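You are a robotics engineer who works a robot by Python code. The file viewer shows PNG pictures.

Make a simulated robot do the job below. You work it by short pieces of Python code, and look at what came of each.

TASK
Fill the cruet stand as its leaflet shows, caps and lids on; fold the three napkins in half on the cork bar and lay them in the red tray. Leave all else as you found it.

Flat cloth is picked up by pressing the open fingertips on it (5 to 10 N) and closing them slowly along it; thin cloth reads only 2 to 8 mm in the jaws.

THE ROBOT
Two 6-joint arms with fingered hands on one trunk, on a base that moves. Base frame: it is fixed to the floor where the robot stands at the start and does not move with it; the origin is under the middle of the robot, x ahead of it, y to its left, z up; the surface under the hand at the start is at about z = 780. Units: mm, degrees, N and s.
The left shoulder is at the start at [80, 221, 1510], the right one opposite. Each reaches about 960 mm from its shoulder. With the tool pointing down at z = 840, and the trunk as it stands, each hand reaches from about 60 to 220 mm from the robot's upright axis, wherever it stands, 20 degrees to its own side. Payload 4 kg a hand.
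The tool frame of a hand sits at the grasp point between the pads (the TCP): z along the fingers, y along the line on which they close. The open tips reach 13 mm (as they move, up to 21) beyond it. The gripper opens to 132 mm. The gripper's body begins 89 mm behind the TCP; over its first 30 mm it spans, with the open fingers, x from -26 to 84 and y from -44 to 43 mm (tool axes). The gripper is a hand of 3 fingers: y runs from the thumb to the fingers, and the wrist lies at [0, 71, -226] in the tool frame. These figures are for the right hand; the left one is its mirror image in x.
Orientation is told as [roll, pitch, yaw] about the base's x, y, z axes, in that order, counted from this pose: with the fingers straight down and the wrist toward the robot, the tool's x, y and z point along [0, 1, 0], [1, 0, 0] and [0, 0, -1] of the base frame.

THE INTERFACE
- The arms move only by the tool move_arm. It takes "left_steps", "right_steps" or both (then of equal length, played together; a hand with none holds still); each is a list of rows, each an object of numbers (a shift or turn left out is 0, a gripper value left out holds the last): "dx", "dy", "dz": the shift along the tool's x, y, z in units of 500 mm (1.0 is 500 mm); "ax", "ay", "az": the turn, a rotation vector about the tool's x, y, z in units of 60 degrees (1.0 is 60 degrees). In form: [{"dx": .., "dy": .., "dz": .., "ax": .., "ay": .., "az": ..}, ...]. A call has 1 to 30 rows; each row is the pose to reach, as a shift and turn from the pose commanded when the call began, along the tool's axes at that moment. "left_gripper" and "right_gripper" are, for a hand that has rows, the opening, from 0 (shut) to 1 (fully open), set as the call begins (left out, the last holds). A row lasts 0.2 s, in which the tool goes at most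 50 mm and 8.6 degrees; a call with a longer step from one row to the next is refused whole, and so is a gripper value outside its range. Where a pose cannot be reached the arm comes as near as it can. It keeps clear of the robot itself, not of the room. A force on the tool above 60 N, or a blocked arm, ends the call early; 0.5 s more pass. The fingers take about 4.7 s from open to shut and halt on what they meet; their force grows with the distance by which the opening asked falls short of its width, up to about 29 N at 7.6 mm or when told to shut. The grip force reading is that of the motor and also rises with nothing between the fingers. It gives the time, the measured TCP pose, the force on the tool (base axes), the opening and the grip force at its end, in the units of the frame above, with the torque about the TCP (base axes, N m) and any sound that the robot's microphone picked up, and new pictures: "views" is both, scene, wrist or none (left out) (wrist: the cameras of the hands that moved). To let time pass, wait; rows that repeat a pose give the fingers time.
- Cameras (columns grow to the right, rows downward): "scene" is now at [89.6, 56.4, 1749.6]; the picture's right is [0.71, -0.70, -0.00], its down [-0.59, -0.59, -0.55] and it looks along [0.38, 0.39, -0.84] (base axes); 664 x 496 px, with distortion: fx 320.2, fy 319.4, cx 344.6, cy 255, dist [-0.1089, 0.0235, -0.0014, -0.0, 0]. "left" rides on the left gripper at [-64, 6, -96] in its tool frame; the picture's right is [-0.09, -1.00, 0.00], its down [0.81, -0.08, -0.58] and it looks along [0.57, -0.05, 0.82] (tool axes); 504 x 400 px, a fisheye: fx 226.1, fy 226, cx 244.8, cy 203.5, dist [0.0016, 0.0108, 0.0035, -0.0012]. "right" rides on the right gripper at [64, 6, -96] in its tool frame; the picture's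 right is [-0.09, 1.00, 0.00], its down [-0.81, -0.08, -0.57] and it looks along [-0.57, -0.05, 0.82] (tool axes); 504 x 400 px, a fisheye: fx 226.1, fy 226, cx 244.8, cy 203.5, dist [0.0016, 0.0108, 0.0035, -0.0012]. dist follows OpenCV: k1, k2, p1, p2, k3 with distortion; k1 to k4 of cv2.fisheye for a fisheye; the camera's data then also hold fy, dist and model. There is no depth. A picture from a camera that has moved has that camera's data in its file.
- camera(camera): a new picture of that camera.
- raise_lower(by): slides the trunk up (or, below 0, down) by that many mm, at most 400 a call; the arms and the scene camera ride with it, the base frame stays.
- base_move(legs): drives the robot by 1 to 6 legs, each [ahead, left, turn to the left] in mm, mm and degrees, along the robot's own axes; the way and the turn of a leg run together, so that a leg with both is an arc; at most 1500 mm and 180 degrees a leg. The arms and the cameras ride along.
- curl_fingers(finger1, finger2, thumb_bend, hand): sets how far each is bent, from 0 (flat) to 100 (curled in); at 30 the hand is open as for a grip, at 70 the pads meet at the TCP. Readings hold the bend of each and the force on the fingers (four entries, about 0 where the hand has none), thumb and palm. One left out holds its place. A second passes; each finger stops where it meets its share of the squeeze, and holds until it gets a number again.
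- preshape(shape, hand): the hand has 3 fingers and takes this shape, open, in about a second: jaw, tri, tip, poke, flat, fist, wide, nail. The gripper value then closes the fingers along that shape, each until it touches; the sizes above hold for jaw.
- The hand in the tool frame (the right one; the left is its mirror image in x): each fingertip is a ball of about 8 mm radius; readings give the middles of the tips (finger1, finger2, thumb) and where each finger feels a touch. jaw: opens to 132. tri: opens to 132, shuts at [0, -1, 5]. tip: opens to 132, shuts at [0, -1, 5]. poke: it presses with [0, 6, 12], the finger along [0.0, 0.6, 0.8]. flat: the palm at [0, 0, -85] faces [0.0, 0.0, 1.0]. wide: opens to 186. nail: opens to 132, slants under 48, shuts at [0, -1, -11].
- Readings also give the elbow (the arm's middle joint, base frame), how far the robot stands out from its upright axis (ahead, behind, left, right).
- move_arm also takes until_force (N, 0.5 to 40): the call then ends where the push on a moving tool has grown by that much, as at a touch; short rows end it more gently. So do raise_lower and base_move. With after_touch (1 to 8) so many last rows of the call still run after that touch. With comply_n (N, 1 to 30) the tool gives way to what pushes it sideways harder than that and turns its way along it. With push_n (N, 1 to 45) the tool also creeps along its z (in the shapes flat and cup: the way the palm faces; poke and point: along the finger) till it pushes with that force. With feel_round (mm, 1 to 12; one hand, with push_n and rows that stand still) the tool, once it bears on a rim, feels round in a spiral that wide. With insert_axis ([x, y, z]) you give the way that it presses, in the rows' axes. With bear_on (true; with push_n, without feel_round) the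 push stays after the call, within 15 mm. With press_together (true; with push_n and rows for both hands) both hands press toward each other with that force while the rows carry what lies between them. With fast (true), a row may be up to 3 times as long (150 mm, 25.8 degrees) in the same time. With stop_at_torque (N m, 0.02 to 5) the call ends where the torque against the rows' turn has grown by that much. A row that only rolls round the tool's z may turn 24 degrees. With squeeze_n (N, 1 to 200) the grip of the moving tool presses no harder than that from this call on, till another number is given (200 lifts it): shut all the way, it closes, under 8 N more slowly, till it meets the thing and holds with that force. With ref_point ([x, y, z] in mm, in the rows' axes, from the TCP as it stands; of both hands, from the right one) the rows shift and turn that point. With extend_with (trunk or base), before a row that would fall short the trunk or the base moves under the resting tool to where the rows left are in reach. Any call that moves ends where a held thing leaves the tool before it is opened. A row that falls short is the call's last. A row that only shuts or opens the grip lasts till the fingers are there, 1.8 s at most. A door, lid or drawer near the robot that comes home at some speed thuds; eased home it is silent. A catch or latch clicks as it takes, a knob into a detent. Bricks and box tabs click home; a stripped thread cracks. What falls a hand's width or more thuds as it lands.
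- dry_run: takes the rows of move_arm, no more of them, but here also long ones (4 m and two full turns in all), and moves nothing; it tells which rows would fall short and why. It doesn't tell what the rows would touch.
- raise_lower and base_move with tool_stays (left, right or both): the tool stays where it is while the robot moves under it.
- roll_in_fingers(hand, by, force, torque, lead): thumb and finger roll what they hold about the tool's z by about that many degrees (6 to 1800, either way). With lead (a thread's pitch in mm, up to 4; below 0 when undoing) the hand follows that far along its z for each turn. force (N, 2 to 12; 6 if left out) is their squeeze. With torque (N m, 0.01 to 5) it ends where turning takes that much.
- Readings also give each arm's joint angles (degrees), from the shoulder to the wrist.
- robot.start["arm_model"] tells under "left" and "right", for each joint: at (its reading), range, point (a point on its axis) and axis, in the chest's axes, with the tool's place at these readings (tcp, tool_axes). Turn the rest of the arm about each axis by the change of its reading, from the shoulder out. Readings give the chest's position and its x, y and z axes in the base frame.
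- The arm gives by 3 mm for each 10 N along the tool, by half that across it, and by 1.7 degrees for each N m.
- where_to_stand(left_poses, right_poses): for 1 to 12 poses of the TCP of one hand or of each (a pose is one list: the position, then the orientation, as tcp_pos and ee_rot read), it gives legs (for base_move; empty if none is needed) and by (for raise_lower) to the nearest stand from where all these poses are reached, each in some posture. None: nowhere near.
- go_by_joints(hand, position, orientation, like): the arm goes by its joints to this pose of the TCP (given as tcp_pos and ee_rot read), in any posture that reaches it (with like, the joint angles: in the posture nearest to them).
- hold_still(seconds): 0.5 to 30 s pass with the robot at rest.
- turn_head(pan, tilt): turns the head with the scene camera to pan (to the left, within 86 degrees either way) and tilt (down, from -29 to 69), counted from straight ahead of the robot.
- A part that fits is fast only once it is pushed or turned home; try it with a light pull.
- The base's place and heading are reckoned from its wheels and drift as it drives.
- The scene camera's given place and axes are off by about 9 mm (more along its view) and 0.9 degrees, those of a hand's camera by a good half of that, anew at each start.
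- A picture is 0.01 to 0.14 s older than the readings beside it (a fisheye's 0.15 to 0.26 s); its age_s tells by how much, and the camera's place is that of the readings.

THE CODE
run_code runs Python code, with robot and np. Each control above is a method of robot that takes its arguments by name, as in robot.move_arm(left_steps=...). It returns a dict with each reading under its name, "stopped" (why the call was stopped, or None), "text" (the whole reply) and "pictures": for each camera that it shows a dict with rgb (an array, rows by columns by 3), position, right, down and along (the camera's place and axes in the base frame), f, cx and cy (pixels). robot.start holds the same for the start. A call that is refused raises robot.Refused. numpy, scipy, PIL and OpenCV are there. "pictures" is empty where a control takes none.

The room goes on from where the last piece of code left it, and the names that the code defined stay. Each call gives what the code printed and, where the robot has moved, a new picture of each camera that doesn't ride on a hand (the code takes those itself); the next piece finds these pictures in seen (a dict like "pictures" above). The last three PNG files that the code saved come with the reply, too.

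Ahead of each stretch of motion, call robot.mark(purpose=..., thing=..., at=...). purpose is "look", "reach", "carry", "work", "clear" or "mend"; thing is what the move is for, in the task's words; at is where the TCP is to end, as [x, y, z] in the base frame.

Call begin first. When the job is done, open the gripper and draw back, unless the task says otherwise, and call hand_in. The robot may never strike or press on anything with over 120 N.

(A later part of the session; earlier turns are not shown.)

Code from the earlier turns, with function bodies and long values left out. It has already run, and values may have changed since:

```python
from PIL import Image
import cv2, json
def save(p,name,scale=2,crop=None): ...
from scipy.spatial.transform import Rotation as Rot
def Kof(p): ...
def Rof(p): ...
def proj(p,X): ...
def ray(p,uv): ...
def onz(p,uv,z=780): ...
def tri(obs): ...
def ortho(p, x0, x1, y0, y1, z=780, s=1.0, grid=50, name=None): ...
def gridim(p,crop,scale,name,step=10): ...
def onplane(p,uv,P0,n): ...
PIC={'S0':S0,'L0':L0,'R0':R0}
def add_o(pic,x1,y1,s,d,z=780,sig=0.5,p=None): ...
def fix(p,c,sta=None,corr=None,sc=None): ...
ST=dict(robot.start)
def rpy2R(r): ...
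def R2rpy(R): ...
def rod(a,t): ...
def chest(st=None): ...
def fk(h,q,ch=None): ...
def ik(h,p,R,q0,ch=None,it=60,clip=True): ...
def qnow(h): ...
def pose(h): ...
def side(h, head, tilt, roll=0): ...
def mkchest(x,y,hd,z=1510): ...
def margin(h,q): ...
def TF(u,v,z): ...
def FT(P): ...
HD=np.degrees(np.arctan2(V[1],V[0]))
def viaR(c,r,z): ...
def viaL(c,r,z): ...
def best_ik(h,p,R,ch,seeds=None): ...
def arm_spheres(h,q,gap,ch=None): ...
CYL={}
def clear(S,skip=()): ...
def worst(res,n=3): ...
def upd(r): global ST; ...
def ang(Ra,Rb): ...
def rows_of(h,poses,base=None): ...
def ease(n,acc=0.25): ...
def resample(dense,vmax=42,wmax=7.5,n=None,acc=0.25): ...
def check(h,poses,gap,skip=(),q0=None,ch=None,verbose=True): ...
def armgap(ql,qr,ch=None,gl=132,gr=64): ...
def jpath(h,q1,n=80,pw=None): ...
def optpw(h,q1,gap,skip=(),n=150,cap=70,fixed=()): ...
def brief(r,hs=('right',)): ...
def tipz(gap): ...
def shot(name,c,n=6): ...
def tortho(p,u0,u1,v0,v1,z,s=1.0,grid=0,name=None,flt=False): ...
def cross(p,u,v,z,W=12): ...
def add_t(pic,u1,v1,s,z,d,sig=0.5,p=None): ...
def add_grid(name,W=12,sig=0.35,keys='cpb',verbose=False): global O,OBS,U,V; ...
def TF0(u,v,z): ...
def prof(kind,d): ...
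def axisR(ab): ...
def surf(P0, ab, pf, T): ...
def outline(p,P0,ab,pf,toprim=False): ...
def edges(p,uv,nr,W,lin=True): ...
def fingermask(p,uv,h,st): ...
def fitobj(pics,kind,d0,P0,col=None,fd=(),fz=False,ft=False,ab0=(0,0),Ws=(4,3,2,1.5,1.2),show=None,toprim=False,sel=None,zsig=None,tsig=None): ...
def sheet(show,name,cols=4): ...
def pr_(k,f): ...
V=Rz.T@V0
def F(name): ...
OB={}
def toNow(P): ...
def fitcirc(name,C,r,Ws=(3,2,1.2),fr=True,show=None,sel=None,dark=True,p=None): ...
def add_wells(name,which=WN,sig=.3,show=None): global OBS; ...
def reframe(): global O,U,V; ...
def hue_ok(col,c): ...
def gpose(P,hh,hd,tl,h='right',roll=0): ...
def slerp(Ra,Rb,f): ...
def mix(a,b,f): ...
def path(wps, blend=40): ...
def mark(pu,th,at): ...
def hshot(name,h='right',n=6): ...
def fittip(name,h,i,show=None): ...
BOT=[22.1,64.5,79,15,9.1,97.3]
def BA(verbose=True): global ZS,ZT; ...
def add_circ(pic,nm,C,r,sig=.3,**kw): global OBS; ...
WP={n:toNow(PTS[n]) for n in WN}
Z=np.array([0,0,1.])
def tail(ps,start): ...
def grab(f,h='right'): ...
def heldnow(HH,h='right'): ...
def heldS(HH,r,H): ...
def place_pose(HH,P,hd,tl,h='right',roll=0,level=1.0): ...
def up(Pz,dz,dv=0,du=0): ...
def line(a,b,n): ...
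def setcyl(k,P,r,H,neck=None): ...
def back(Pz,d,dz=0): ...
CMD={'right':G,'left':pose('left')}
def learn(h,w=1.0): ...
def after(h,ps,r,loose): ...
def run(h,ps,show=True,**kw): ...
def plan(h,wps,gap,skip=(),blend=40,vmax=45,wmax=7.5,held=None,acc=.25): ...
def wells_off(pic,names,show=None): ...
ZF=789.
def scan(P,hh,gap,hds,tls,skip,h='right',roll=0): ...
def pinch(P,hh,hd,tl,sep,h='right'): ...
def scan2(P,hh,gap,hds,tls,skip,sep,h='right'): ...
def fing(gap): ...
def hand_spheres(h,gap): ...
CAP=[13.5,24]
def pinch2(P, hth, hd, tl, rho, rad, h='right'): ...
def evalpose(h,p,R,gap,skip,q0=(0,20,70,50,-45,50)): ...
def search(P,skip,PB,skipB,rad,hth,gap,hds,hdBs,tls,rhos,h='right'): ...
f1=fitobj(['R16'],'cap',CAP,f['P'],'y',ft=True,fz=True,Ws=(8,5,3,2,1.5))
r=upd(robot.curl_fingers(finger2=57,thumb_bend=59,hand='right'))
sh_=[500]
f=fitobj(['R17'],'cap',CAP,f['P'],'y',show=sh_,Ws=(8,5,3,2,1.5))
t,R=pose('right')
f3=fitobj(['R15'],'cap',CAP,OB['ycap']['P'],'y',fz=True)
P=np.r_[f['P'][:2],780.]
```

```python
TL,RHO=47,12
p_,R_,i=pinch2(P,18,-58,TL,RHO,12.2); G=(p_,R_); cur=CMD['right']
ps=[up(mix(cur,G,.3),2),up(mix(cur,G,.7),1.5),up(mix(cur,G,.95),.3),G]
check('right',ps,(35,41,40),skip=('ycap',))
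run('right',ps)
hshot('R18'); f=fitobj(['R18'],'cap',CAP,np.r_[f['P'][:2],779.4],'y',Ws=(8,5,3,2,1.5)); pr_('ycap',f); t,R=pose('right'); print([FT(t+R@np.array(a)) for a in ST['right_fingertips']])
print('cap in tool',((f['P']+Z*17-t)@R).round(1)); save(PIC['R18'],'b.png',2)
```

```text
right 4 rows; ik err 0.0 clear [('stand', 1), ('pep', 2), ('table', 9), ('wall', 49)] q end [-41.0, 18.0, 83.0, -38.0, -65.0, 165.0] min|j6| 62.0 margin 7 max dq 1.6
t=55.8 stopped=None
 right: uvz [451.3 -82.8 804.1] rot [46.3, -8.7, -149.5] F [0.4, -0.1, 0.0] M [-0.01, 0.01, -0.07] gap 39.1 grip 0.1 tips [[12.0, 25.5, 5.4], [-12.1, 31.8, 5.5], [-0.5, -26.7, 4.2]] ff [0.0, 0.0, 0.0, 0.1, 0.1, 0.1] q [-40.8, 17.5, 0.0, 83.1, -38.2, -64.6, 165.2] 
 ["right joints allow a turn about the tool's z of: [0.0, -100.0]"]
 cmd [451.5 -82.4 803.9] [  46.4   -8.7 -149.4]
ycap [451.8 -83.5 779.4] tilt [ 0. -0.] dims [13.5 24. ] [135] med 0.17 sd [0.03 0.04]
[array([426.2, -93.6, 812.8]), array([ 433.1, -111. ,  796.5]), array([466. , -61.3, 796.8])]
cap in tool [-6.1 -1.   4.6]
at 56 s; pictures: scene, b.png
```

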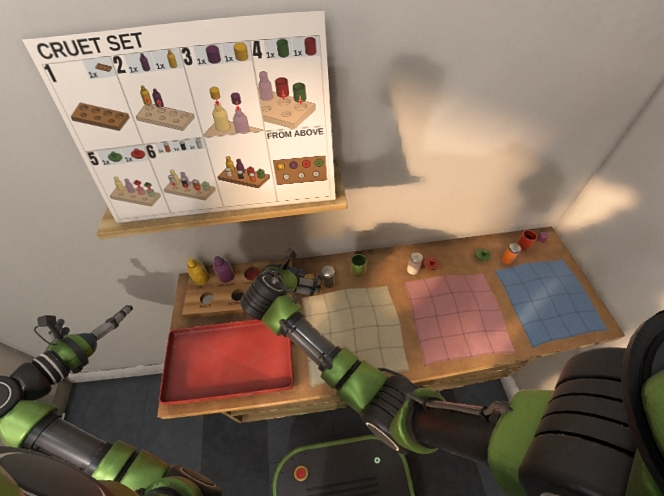

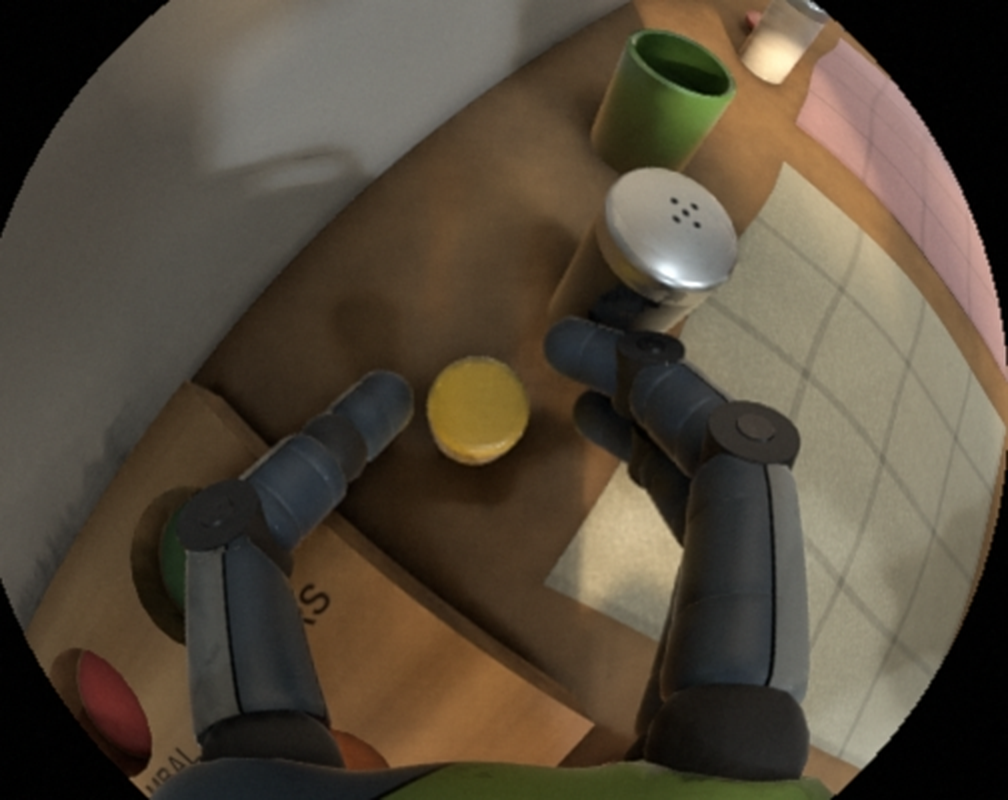

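```python
mark('reach','yellow cap',CMD['right'][0])
r=upd(robot.curl_fingers(finger2=66,thumb_bend=64.5,hand='right')); brief(r); print(r['right_bend'],r.get('right_touch'))
hshot('R19'); sh_=[500]
f1=fitobj(['R19'],'cap',CAP,f['P'],'y',show=sh_,Ws=(8,5,3,2,1.5)); pr_('ycap',f1); t,R=pose('right'); print([FT(t+R@np.array(a)) for a in ST['right_fingertips']])
f2=fitobj(['R19'],'cap',CAP,f1['P'],'y',ft=True,show=sh_); pr_('ycap',f2)
sheet(sh_,'a.png',2); save(PIC['R19'],'b.png',2)
```

```text
t=57.2 stopped=None
 right: uvz [451.3 -83.  804.3] rot [46.3, -8.7, -149.6] F [0.1, -0.3, 0.5] M [0.0, 0.01, -0.05] gap 32.8 grip 4.7 tips [[12.0, 25.5, 5.4], [-11.7, 15.5, 6.0], [-0.2, -21.0, 5.1]] ff [0.1, 5.2, 0.0, 0.0, 4.9, 0.0] q [-40.8, 17.5, 0.0, 83.1, -38.3, -64.7, 165.2] 
 []
[59.0, 65.0, 64.0] [None, [-10.2, 10.2, 6.5], [-1.1, -13.9, 3.7]]
ycap [451.9 -83.7 779.4] tilt [ 0. -0.] dims [13.5 24. ] [96] med 0.15 sd [0.04 0.04]
[array([426.2, -93.8, 813. ]), array([443. , -98.6, 794.2]), array([461.6, -65.3, 797.5])]
ycap [452.  -83.7 779.4] tilt [ 0.9 -0.1] dims [13.5 24. ] [87] med 0.14 sd [0.06 0.05 0.   0.  ]
at 57 s; pictures: scene, a.png, b.png
```

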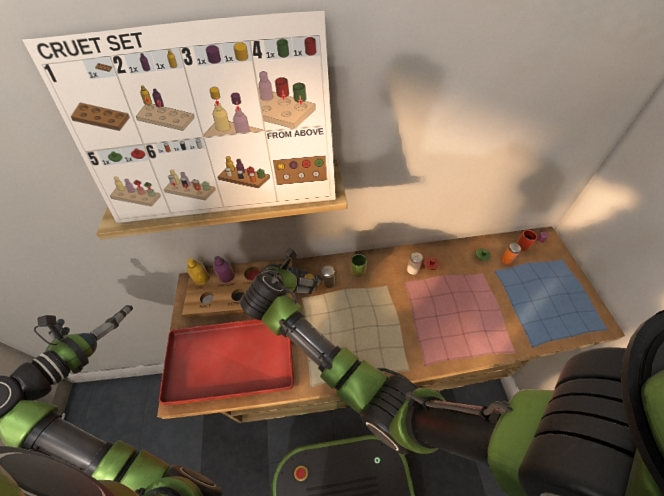

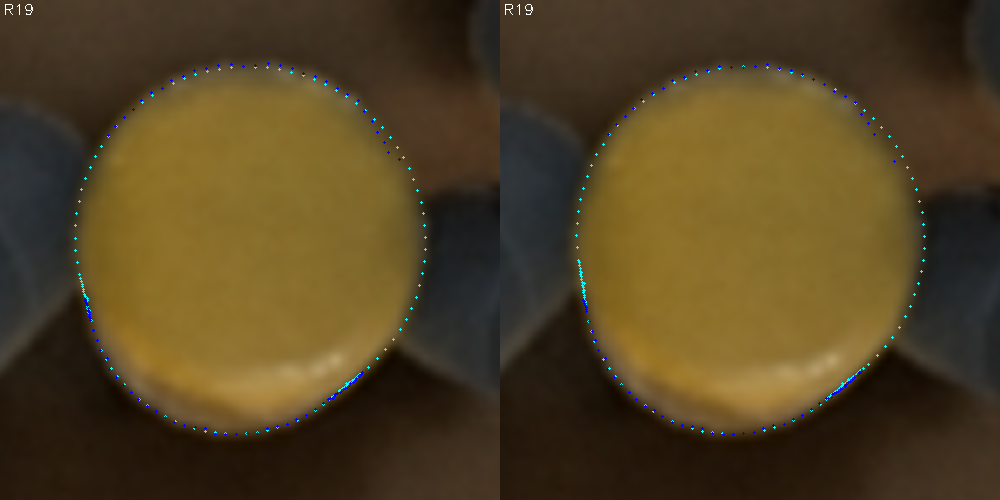

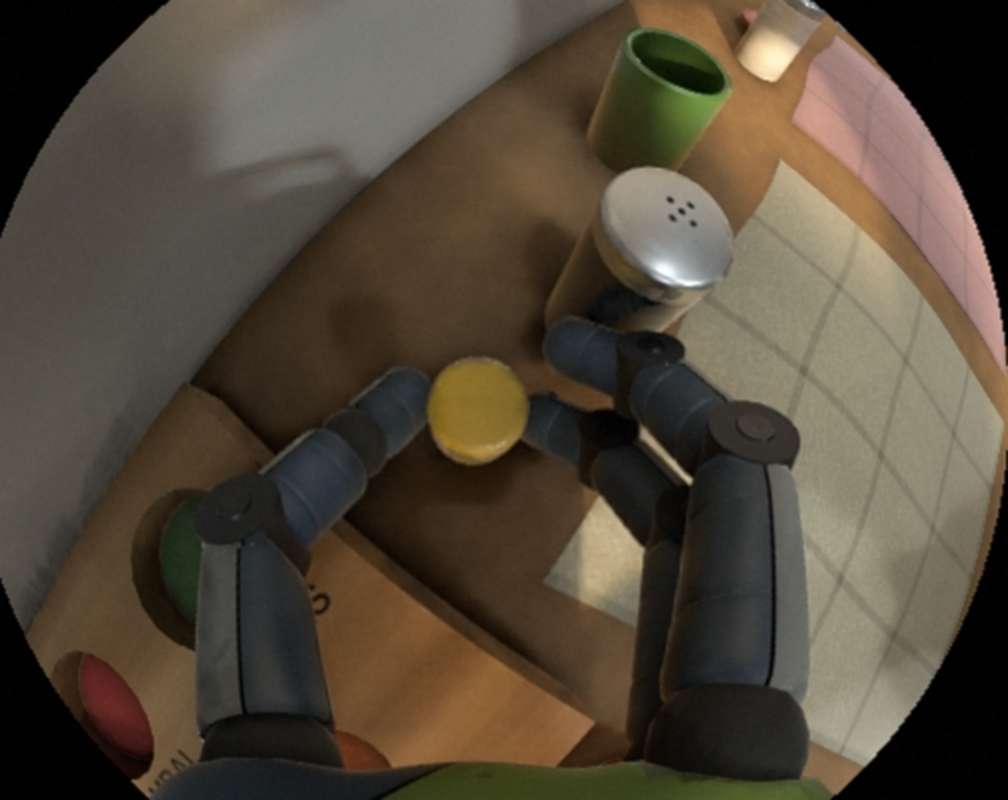

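```python
f2['ab']=f2['ab']*0.5; f2['P']=(f1['P']+f2['P'])/2; HH=grab(f2); print(HH); CYL.pop('ycap')
def pose_held(HH,P,hd,tl,rho,h='right'):
    return place_pose(HH,P,hd,tl,h,roll=-(1 if h=='right' else -1)*rho)
def fwd(hd): a=np.radians(HD+hd); return np.array([np.cos(a),np.sin(a),0])
NK=np.r_[WP['Wyellow'][:2],888.6]-V*1.5
Hv=pose_held(HH,NK+Z*12-fwd(-20)*24,-20,TL,RHO); cur=CMD['right']
a=(cur[0]+Z*60-fwd(-58)*25,cur[1]); b=up(Hv,6,-55,-70)
ps=plan('right',[a,b,Hv],(35,22,22),blend=[40,50],held=heldS(HH,13.5,24),vmax=35)
```

```text
{'P': array([-18.47678518,  -3.70834467,  16.30418117]), 'a': array([ 0.71762511,  0.15727654, -0.67843813])}
right 26 rows; ik err 0.0 clear [('pep', 2), ('stand', 5), ('table', 8), ('shelf', 22)] q end [-55.0, 47.0, 55.0, -21.0, -54.0, 141.0] min|j6| 54.0 margin 7 max dq 5.2
 held clear [('ybotN', 13), ('pep', 23), ('ybot', 32), ('pbotN', 45)]
 rows 15
at 57 s; pictures: none, as the robot has not moved
```

```python
mark('carry','yellow cap',Hv[0]+fwd(-20)*24-Z*28); run('right',ps)
hshot('R20'); hshot('L20','left'); P,ab=heldnow(HH); print('expected',FT(P),np.degrees(ab).round(1))
save(PIC['R20'],'b.png',2); gridim(PIC['L20'],(350,60,470,200),8,'c.png')
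```

```text
t=60.4 stopped=None
 right: uvz [761.1 -60.1 924.9] rot [46.6, -9.1, -111.6] F [-0.4, -1.2, -0.8] M [0.09, -0.15, 0.14] gap 31.1 grip 7.8 tips [[12.0, 25.5, 5.4], [-12.2, 17.6, 5.9], [0.7, -18.7, 3.8]] ff [0.1, 7.7, 0.0, 0.1, 7.7, 0.1] q [-55.2, 46.3, 0.0, 55.3, -21.5, -54.0, 140.9] 
 ["right joints allow a turn about the tool's z of: [20.0, -60.0]"]
 cmd [761.4 -59.8 925.4] [  46.6   -9.1 -111.5]
expected [761.  -60.9 900. ] [-0.  0.]
at 60 s; pictures: scene, b.png, c.png
```

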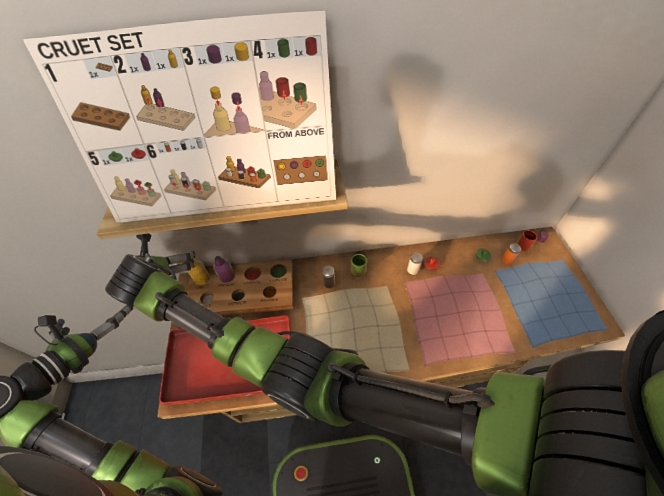

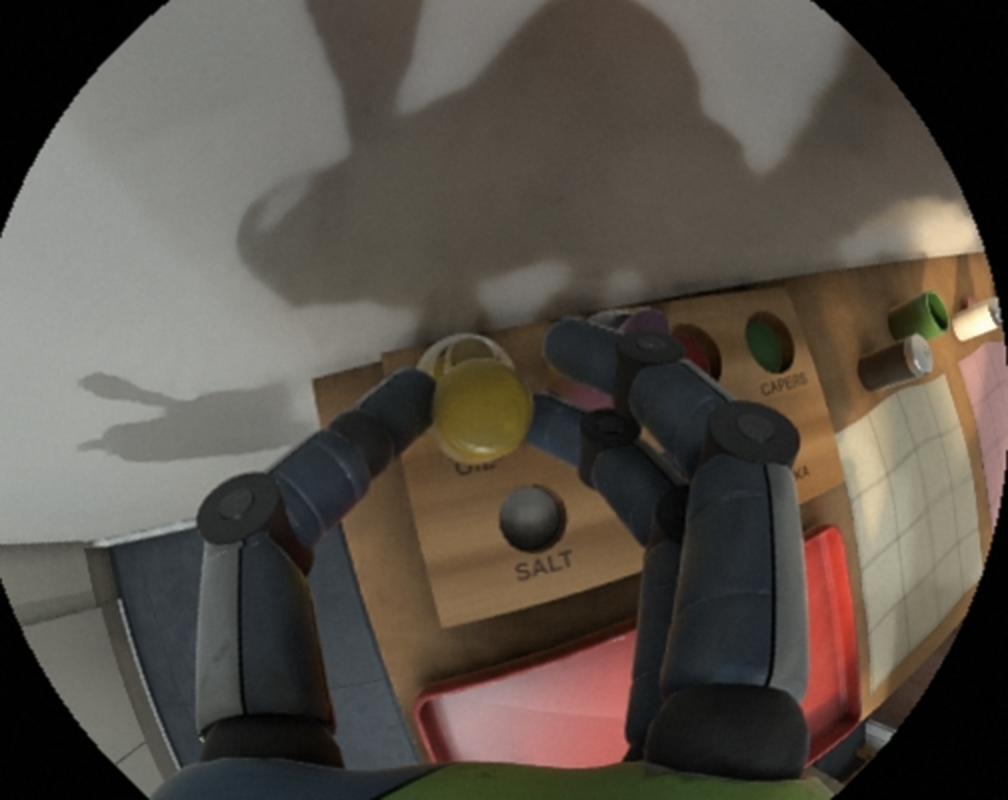

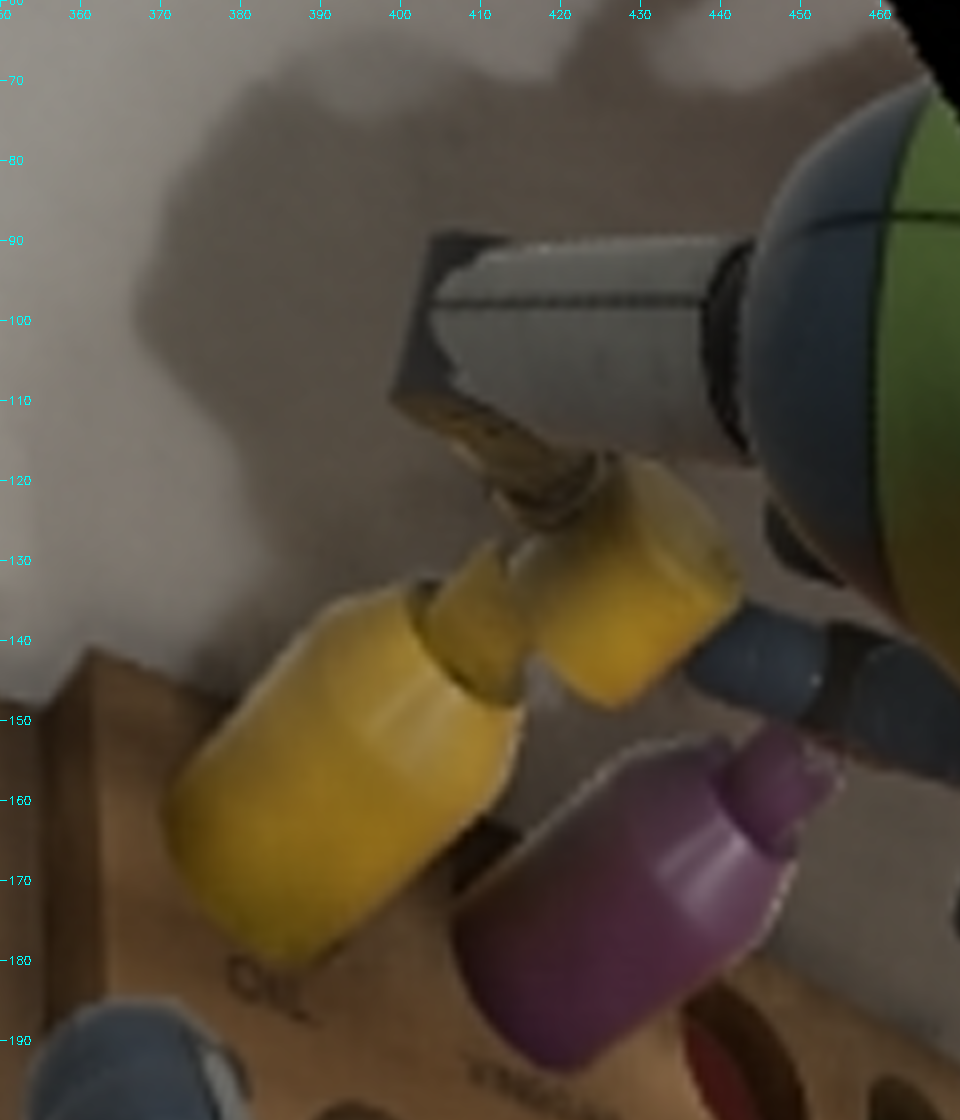

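```python
hshot('R20',n=16); hshot('L20','left',n=16)
sh_=[450]
fc=fitobj(['R20'],'cap',CAP,P,None,ft=True,show=sh_,tsig=.03); pr_('cap R',fc)
fc0=fitobj(['R20'],'cap',CAP,P,None); pr_('cap R level',fc0)
fl=fitobj(['L20'],'cap',CAP,P,'y',ft=True,fz=True,show=sh_,zsig=1); pr_('cap L',fl)
fb=fitobj(['R20','L20'],'cap',CAP,P,'y',ft=True,fz=True,show=sh_); pr_('cap RL',fb)
capc=proj(F('R20'),fc0['P']+Z*24)[0]
sel=lambda uv,ci,co:np.linalg.norm(uv-capc,axis=1)>29
for z,r in[(888.6,9.1),(791.3+64.5,22.1)]:
    c=fitcirc('R20',np.r_[NK[:2],z],r,fr=False,dark=False,sel=sel,show=sh_); print(c and (FT(c[0]),np.round(c[1:],2)))
o=wells_off('R20',['Wsalt','Wgreen'])
sheet(sh_,'a.png',3); gridim(PIC['R20'],(190,150,290,250),12,'b.png')
```

```text
cap R [760.9 -60.5 900. ] tilt [ 0.9 -1.6] dims [13.5 24. ] [75] med 0.11 sd [0.06 0.1  0.01 0.  ]
cap R level [760.5 -60.9 900. ] tilt [ 0. -0.] dims [13.5 24. ] [78] med 0.34 sd [0.08 0.09]
cap L [758.4 -58.  900. ] tilt [ 1.6 -2.9] dims [13.5 24. ] [47] med 0.08 sd [0.94 1.33 0.72 0.03 0.02]
cap RL [761.  -60.6 901.5] tilt [ 2.  -1.8] dims [13.5 24. ] [75, 49] med 0.17 sd [0.06 0.1  0.17 0.01 0.  ]
(array([753.1, -37.4, 888.6]), array([ 9.1 , 26.  ,  0.13]))
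(array([754.8, -36.9, 855.8]), array([22.1 , 20.  ,  0.08]))
   R20 Wsalt [1.5 0.2 0. ] [18.11 60.    0.15]
   R20 Wgreen [2.1 0.3 0. ] [22.94 60.    0.07]
at 60 s; pictures: a.png, b.png
```

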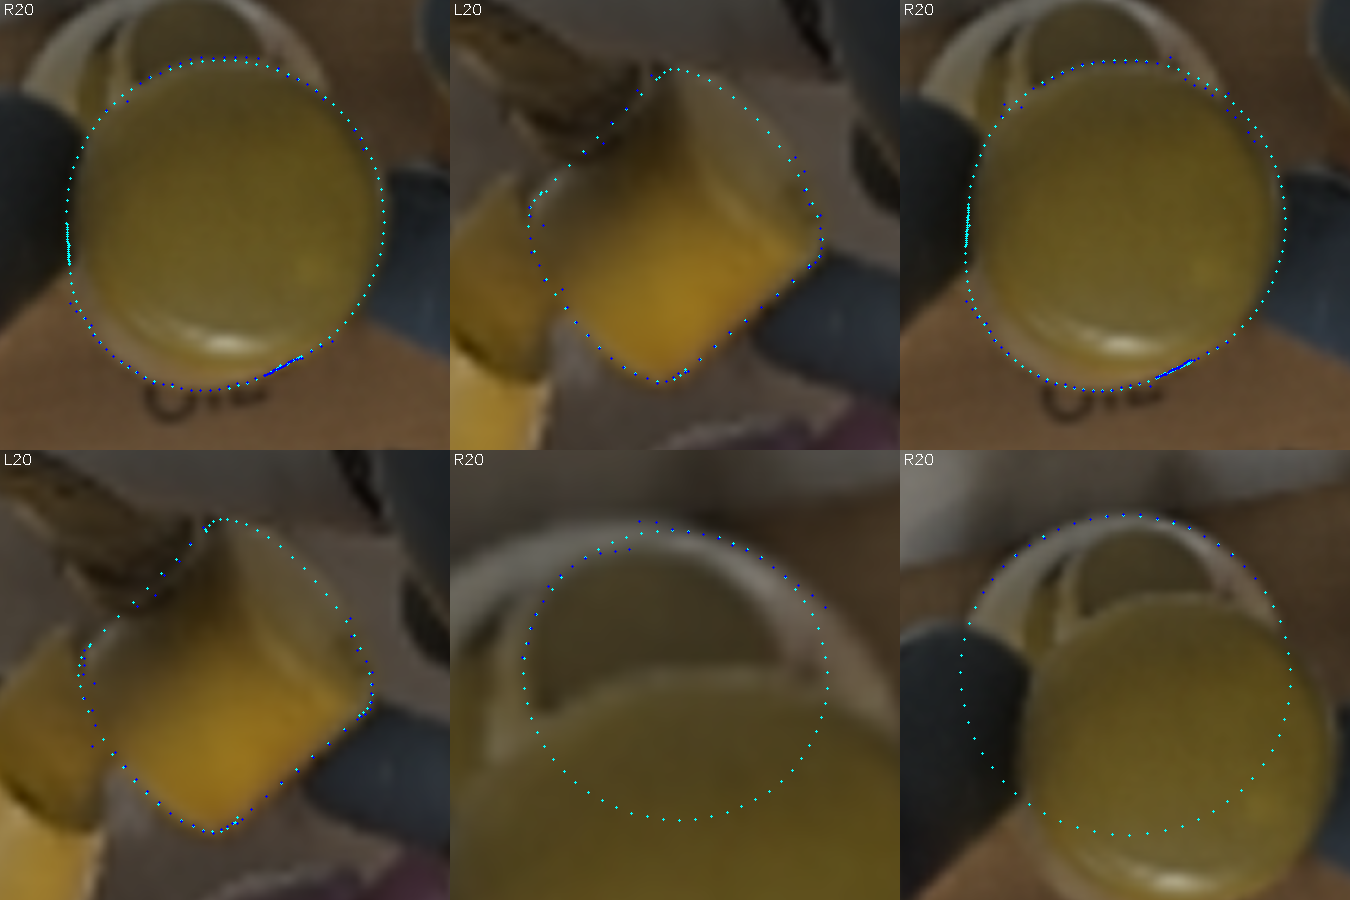

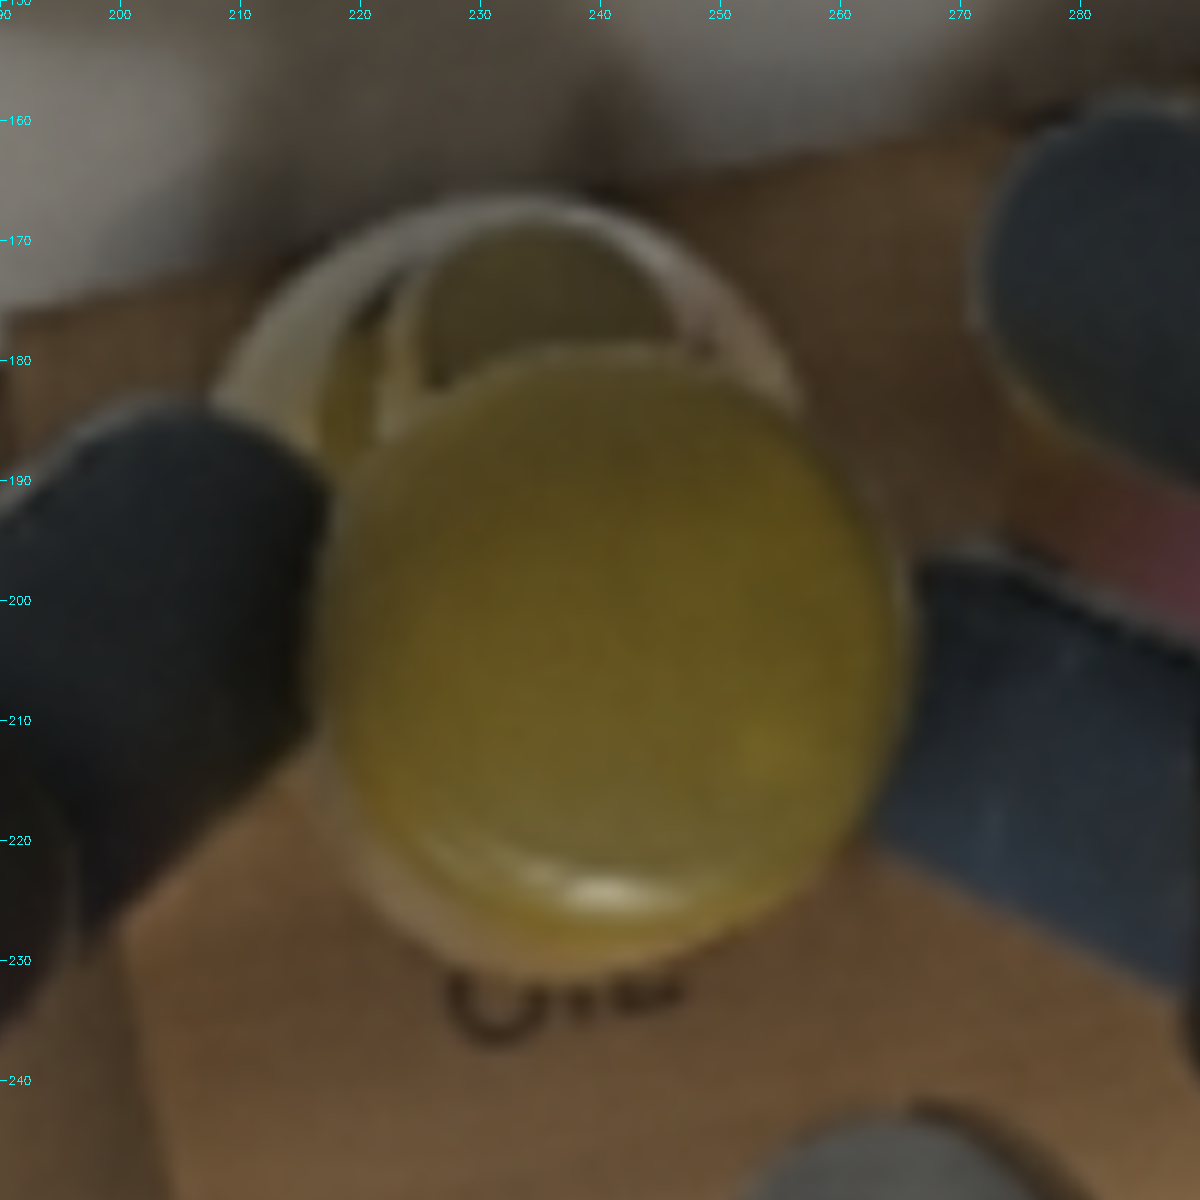

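```python
sh_=[450]
c=fitcirc('R20',TF(754.8,-36.8,888.6),7.6,fr=True,dark=True,sel=lambda uv,ci,co:np.linalg.norm(uv-capc,axis=1)>27,show=sh_,Ws=(1.5,1.2,1)); print(FT(c[0]),np.round(c[1:],2))
fbL=fitobj(['L20'],'bot',BOT,TF(753,-36.6,791.3),'y',show=sh_,sel=lambda n,T,uv:(T[:,0]>0)|(T[:,1]>.35)); pr_('bottle L',fbL)
sheet(sh_,'a.png',2)
```

```text
[754.4 -36.7 888.6] [ 7.66 31.    0.18]
bottle L [752.4 -35.3 791.3] tilt [ 0. -0.] dims [22.1 64.5 79.  15.   9.1 97.3] [68] med 0.17 sd [0.33 0.42]
at 60 s; pictures: a.png
```

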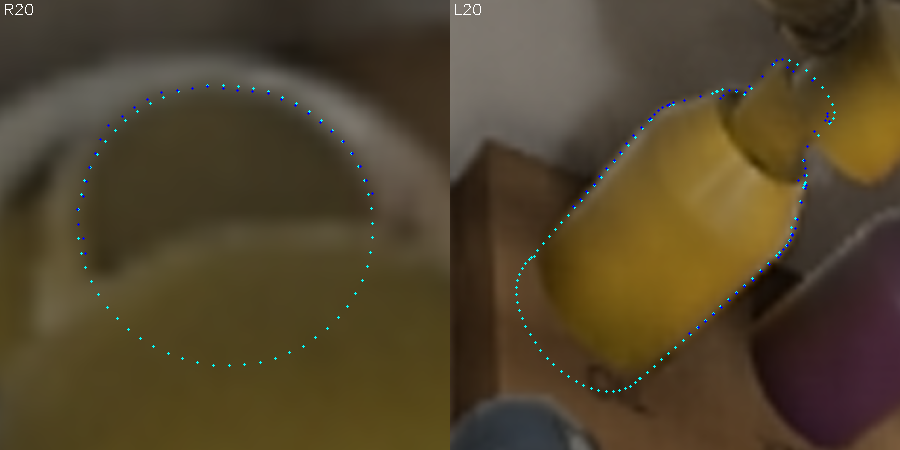

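```python
def shift_held(Pnow,ab,Pto,h='right',k=1.0):
    # same change, applied to the commanded pose
    E=Rot.from_rotvec(-k*np.r_[ab,0]).as_matrix(); t,R=pose(h); d=(E@(t-Pnow)+Pto)-t
    return (CMD[h][0]+d,E@CMD[h][1])
fc['ab']=(fc['ab']+fb['ab'])/2; HH=grab(fc)
T=shift_held(fc['P'],fc['ab'],TF(754.6,-36.85,891.8),k=.8); cur=CMD['right']
ps=plan('right',[up(T,5),T],(35,22,22),blend=8,vmax=9,skip=('ybotN',))
run('right',ps)
hshot('R21',n=12); hshot('L21','left',n=12); P,ab=heldnow(HH); print('expected',FT(P),np.degrees(ab).round(1))
sh_=[450]
fc=fitobj(['R21'],'cap',CAP,P,None,ft=True,show=sh_,tsig=.03); pr_('cap R',fc)
fl=fitobj(['L21'],'cap',CAP,P,'y',ft=True,fz=True,show=sh_,zsig=1,sel=lambda n,T,uv:(T[:,0]>0)|(T[:,1]>.1)); pr_('cap L',fl)
o=wells_off('R21',['Wsalt','Wgreen'])
sheet(sh_,'a.png',2); gridim(PIC['L21'],(380,95,450,165),14,'c.png'); gridim(PIC['R21'],(190,150,290,250),8,'b.png')
```

```text
right 16 rows; ik err 0.0 clear [('shelf', 10), ('wall', 22), ('leaf', 26), ('ybot', 38)] q end [-53.0, 50.0, 48.0, -19.0, -52.0, 139.0] min|j6| 52.0 margin 31 max dq 1.0
 rows 6
t=62.4 stopped=None
 right: uvz [755.7 -35.9 917.3] rot [45.7, -10.2, -111.4] F [-0.7, -0.8, -0.8] M [0.03, -0.18, 0.06] gap 31.1 grip 8.2 tips [[12.0, 25.5, 5.4], [-12.2, 17.6, 5.9], [0.7, -18.7, 3.8]] ff [0.0, 7.7, 0.0, 0.0, 7.7, 0.0] q [-53.0, 49.4, 0.0, 48.8, -19.8, -51.3, 139.3] 
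 ["right joints allow a turn about the tool's z of: [20.0, -50.0]"]
 cmd [755.6 -35.6 917.2] [  45.5  -10.4 -111.3]
expected [755.1 -36.8 892.4] [ 0.4 -0.7]
cap R [755.3 -36.8 892.4] tilt [ 1.2 -2.1] dims [13.5 24. ] [79] med 0.15 sd [0.07 0.09 0.01 0.  ]
cap L [749.9 -27.  887.1] tilt [13.  12.7] dims [13.5 24. ] [30] med 0.2 sd [2.72 3.31 1.64 0.04 0.03]
   R21 Wsalt [-1.5 -2.3  0. ] [18.19 60.    0.15]
   R21 Wgreen [-1.9 -2.2  0. ] [23.16 38.    0.06]
at 62 s; pictures: scene, a.png, c.png, b.png
```

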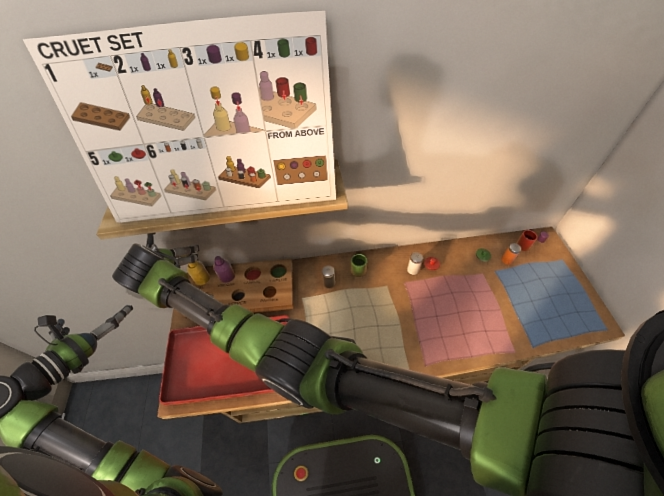

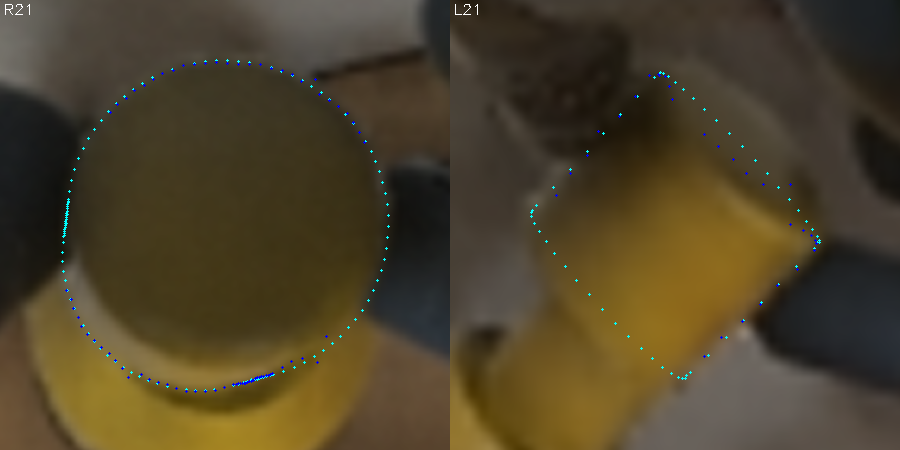

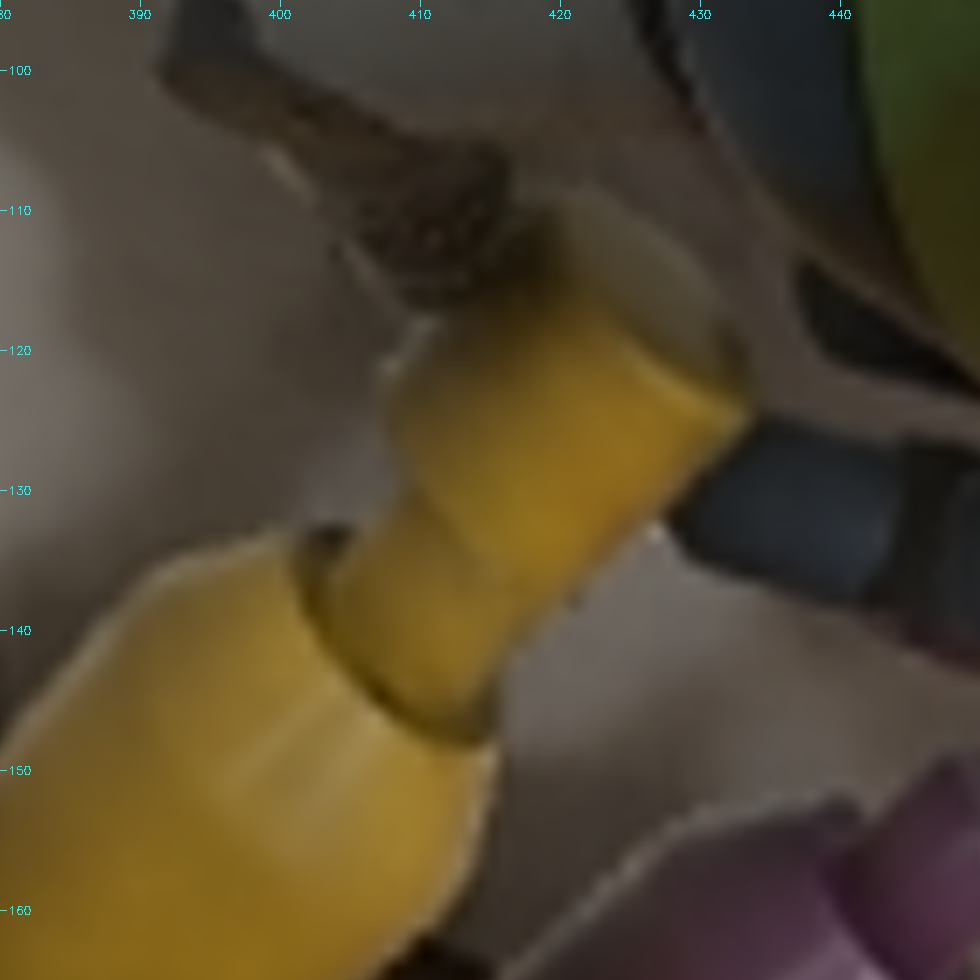

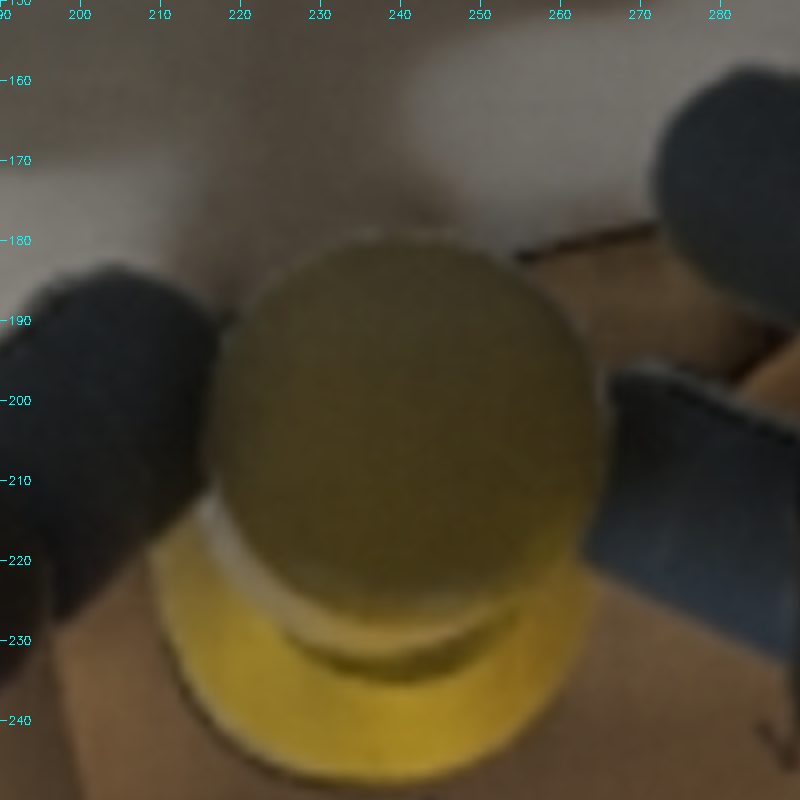

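```python
def settle(s=.5,show=False):
    r=upd(robot.hold_still(seconds=s))
    if show: brief(r)
    return r
settle(show=True)
hshot('R22',n=12); hshot('L22','left',n=12); P,ab=heldnow(HH); print('expected',FT(P),np.degrees(ab).round(1))
sh_=[450]
fc=fitobj(['R22'],'cap',CAP,P,None,ft=True,show=sh_,tsig=.03); pr_('cap R',fc)
o=wells_off('R22',['Wsalt','Wgreen'])
capc=proj(F('R22'),fc['P']+Z*20)[0]
for z,r_ in[(791.3+80,14.4),(791.3+64.5,22.1)]:
    c=fitcirc('R22',TF(752,-39,z),r_,fr=False,dark=False,sel=lambda uv,ci,co:np.linalg.norm(uv-capc,axis=1)>26,show=sh_); print(c and (FT(c[0]),np.round(c[1:],2)))
sheet(sh_,'a.png',3)
def overlay(pic,items,crop,scale,name):
    p=F(pic); im=gridim(p,crop,scale,None)
    for kind,d,P,ab,col in items:
        _,uv,_=outline(p,P,ab,prof(kind,d),True)
        for a in uv: cv2.circle(im,tuple(int(round(v)) for v in (a-crop[:2])*scale),1,col,-1)
    Image.fromarray(im).save(name)
overlay('L22',[('cap',CAP,fc['P'],fc['ab'],(0,255,255)),('bot',BOT,TF(751.8,-39.1,791.3),(0,0),(255,0,0))],(380,95,450,165),14,'c.png')
```

```text
t=62.9 stopped=None
 right: uvz [755.4 -35.8 917.4] rot [45.7, -10.2, -111.4] F [-0.5, -0.8, -0.5] M [0.04, -0.13, 0.05] gap 31.1 grip 7.8 tips [[12.0, 25.5, 5.4], [-12.2, 17.6, 5.9], [0.7, -18.7, 3.8]] ff [0.0, 7.8, 0.0, 0.0, 7.6, 0.0] q [-53.0, 49.4, 0.0, 48.9, -19.7, -51.4, 139.3] 
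 []
expected [754.8 -36.8 892.5] [ 0.4 -0.7]
cap R [755.  -36.7 892.5] tilt [ 1.2 -2.1] dims [13.5 24. ] [78] med 0.14 sd [0.07 0.08 0.01 0.  ]
   R22 Wsalt [-1. -2.  0.] [18.19 60.    0.11]
   R22 Wgreen [-0.9 -2.2  0. ] [23.12 37.    0.09]
(array([752.2, -37.9, 871.3]), array([14.4 , 23.  ,  0.14]))
(array([752.6, -38.9, 855.8]), array([22.1 , 28.  ,  0.14]))
at 63 s; pictures: scene, a.png, c.png
```

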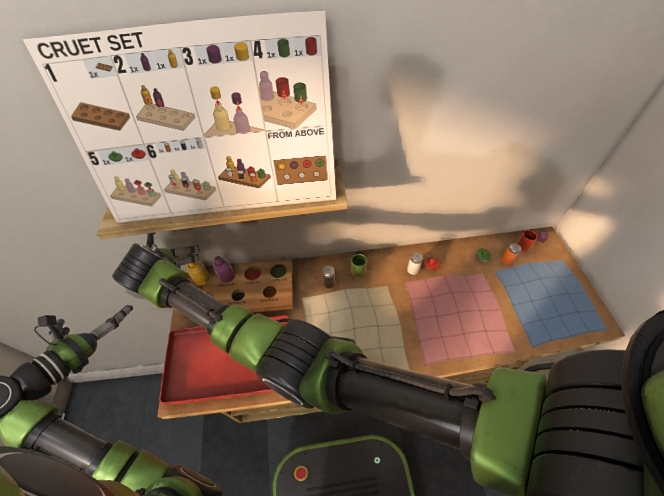

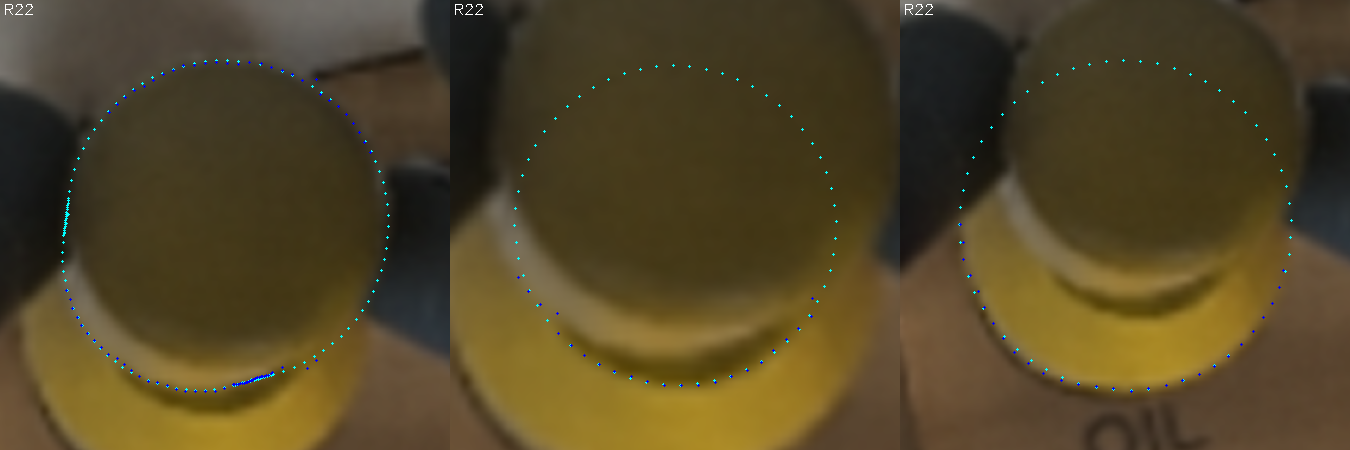

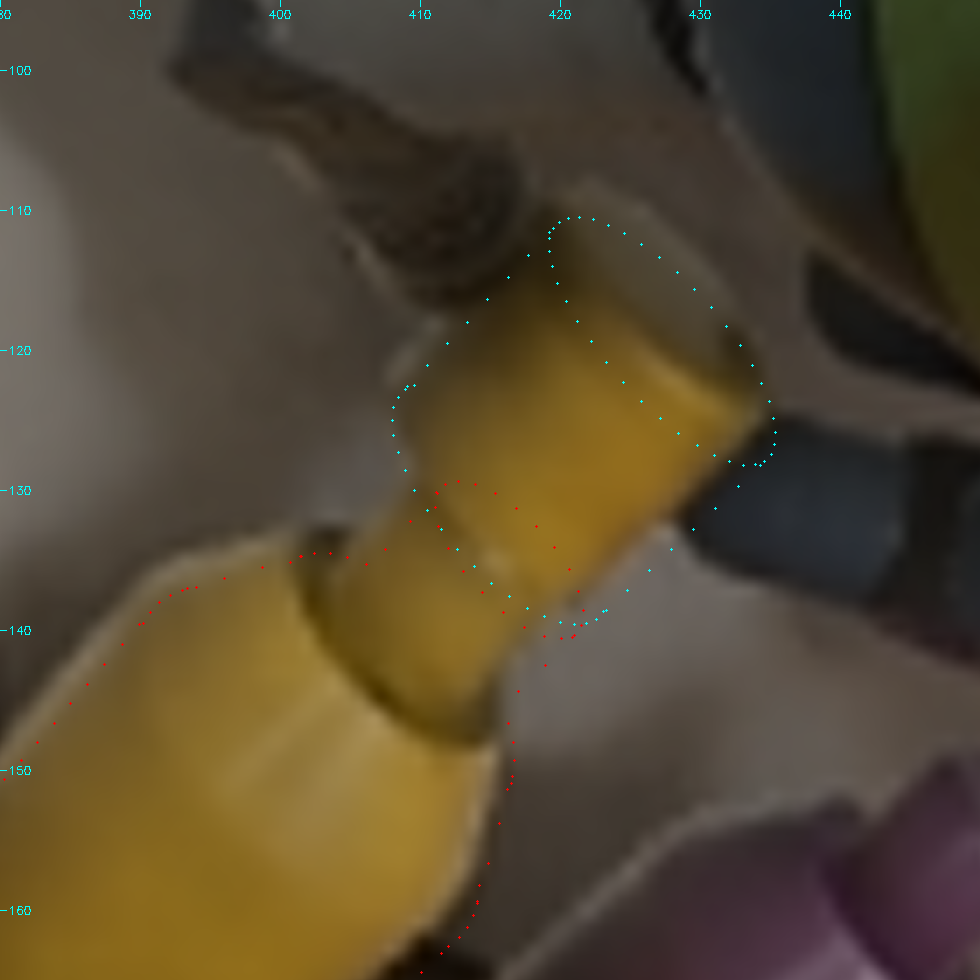

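```python
cur=CMD['right']; T=up(cur,-1.5,-2.1,-2.9)
run('right',[mix(cur,T,.8),T]); settle()
hshot('R23',n=12); hshot('L23','left',n=12); P,ab=heldnow(HH); print('expected',FT(P),np.degrees(ab).round(1))
sh_=[450]
fc=fitobj(['R23'],'cap',CAP,P,None,ft=True,show=sh_,tsig=.03); pr_('cap R',fc)
o=wells_off('R23',['Wsalt','Wgreen'])
capc=proj(F('R23'),fc['P']+Z*20)[0]
for z,r_ in[(791.3+80,14.4),(791.3+64.5,22.1)]:
    c=fitcirc('R23',TF(752,-39,z),r_,fr=False,dark=False,sel=lambda uv,ci,co:np.linalg.norm(uv-capc,axis=1)>26,show=sh_); print(c and (FT(c[0]),np.round(c[1:],2)))
sheet(sh_,'a.png',3)
gridim(PIC['L23'],(380,95,450,165),14,'c.png')
```

```text
t=63.6 stopped=None
 right: uvz [752.8 -37.3 916.6] rot [45.7, -10.1, -111.4] F [0.1, -1.2, -1.0] M [0.08, -0.09, 0.07] gap 31.1 grip 8.2 tips [[12.0, 25.5, 5.4], [-12.2, 17.6, 5.9], [0.7, -18.7, 3.8]] ff [0.0, 7.7, 0.0, 0.0, 7.8, 0.1] q [-53.0, 48.6, 0.0, 50.2, -19.5, -51.8, 139.1] 
 ["right joints allow a turn about the tool's z of: [20.0, -50.0]"]
 cmd [752.7 -37.7 915.7] [  45.5  -10.4 -111.3]
expected [752.1 -38.5 891.4] [ 0.4 -0.7]
cap R [753.  -37.7 891.4] tilt [ 2.  -0.6] dims [13.5 24. ] [72] med 0.24 sd [0.09 0.11 0.01 0.01]
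   R23 Wsalt [-1.1 -1.8  0. ] [18.19 60.    0.12]
   R23 Wgreen [-1.  -1.8  0. ] [22.99 39.    0.05]
(array([751.6, -38.1, 871.3]), array([14.4 , 24.  ,  0.08]))
(array([752.5, -38.9, 855.8]), array([22.1 , 26.  ,  0.22]))
at 64 s; pictures: scene, a.png, c.png
```

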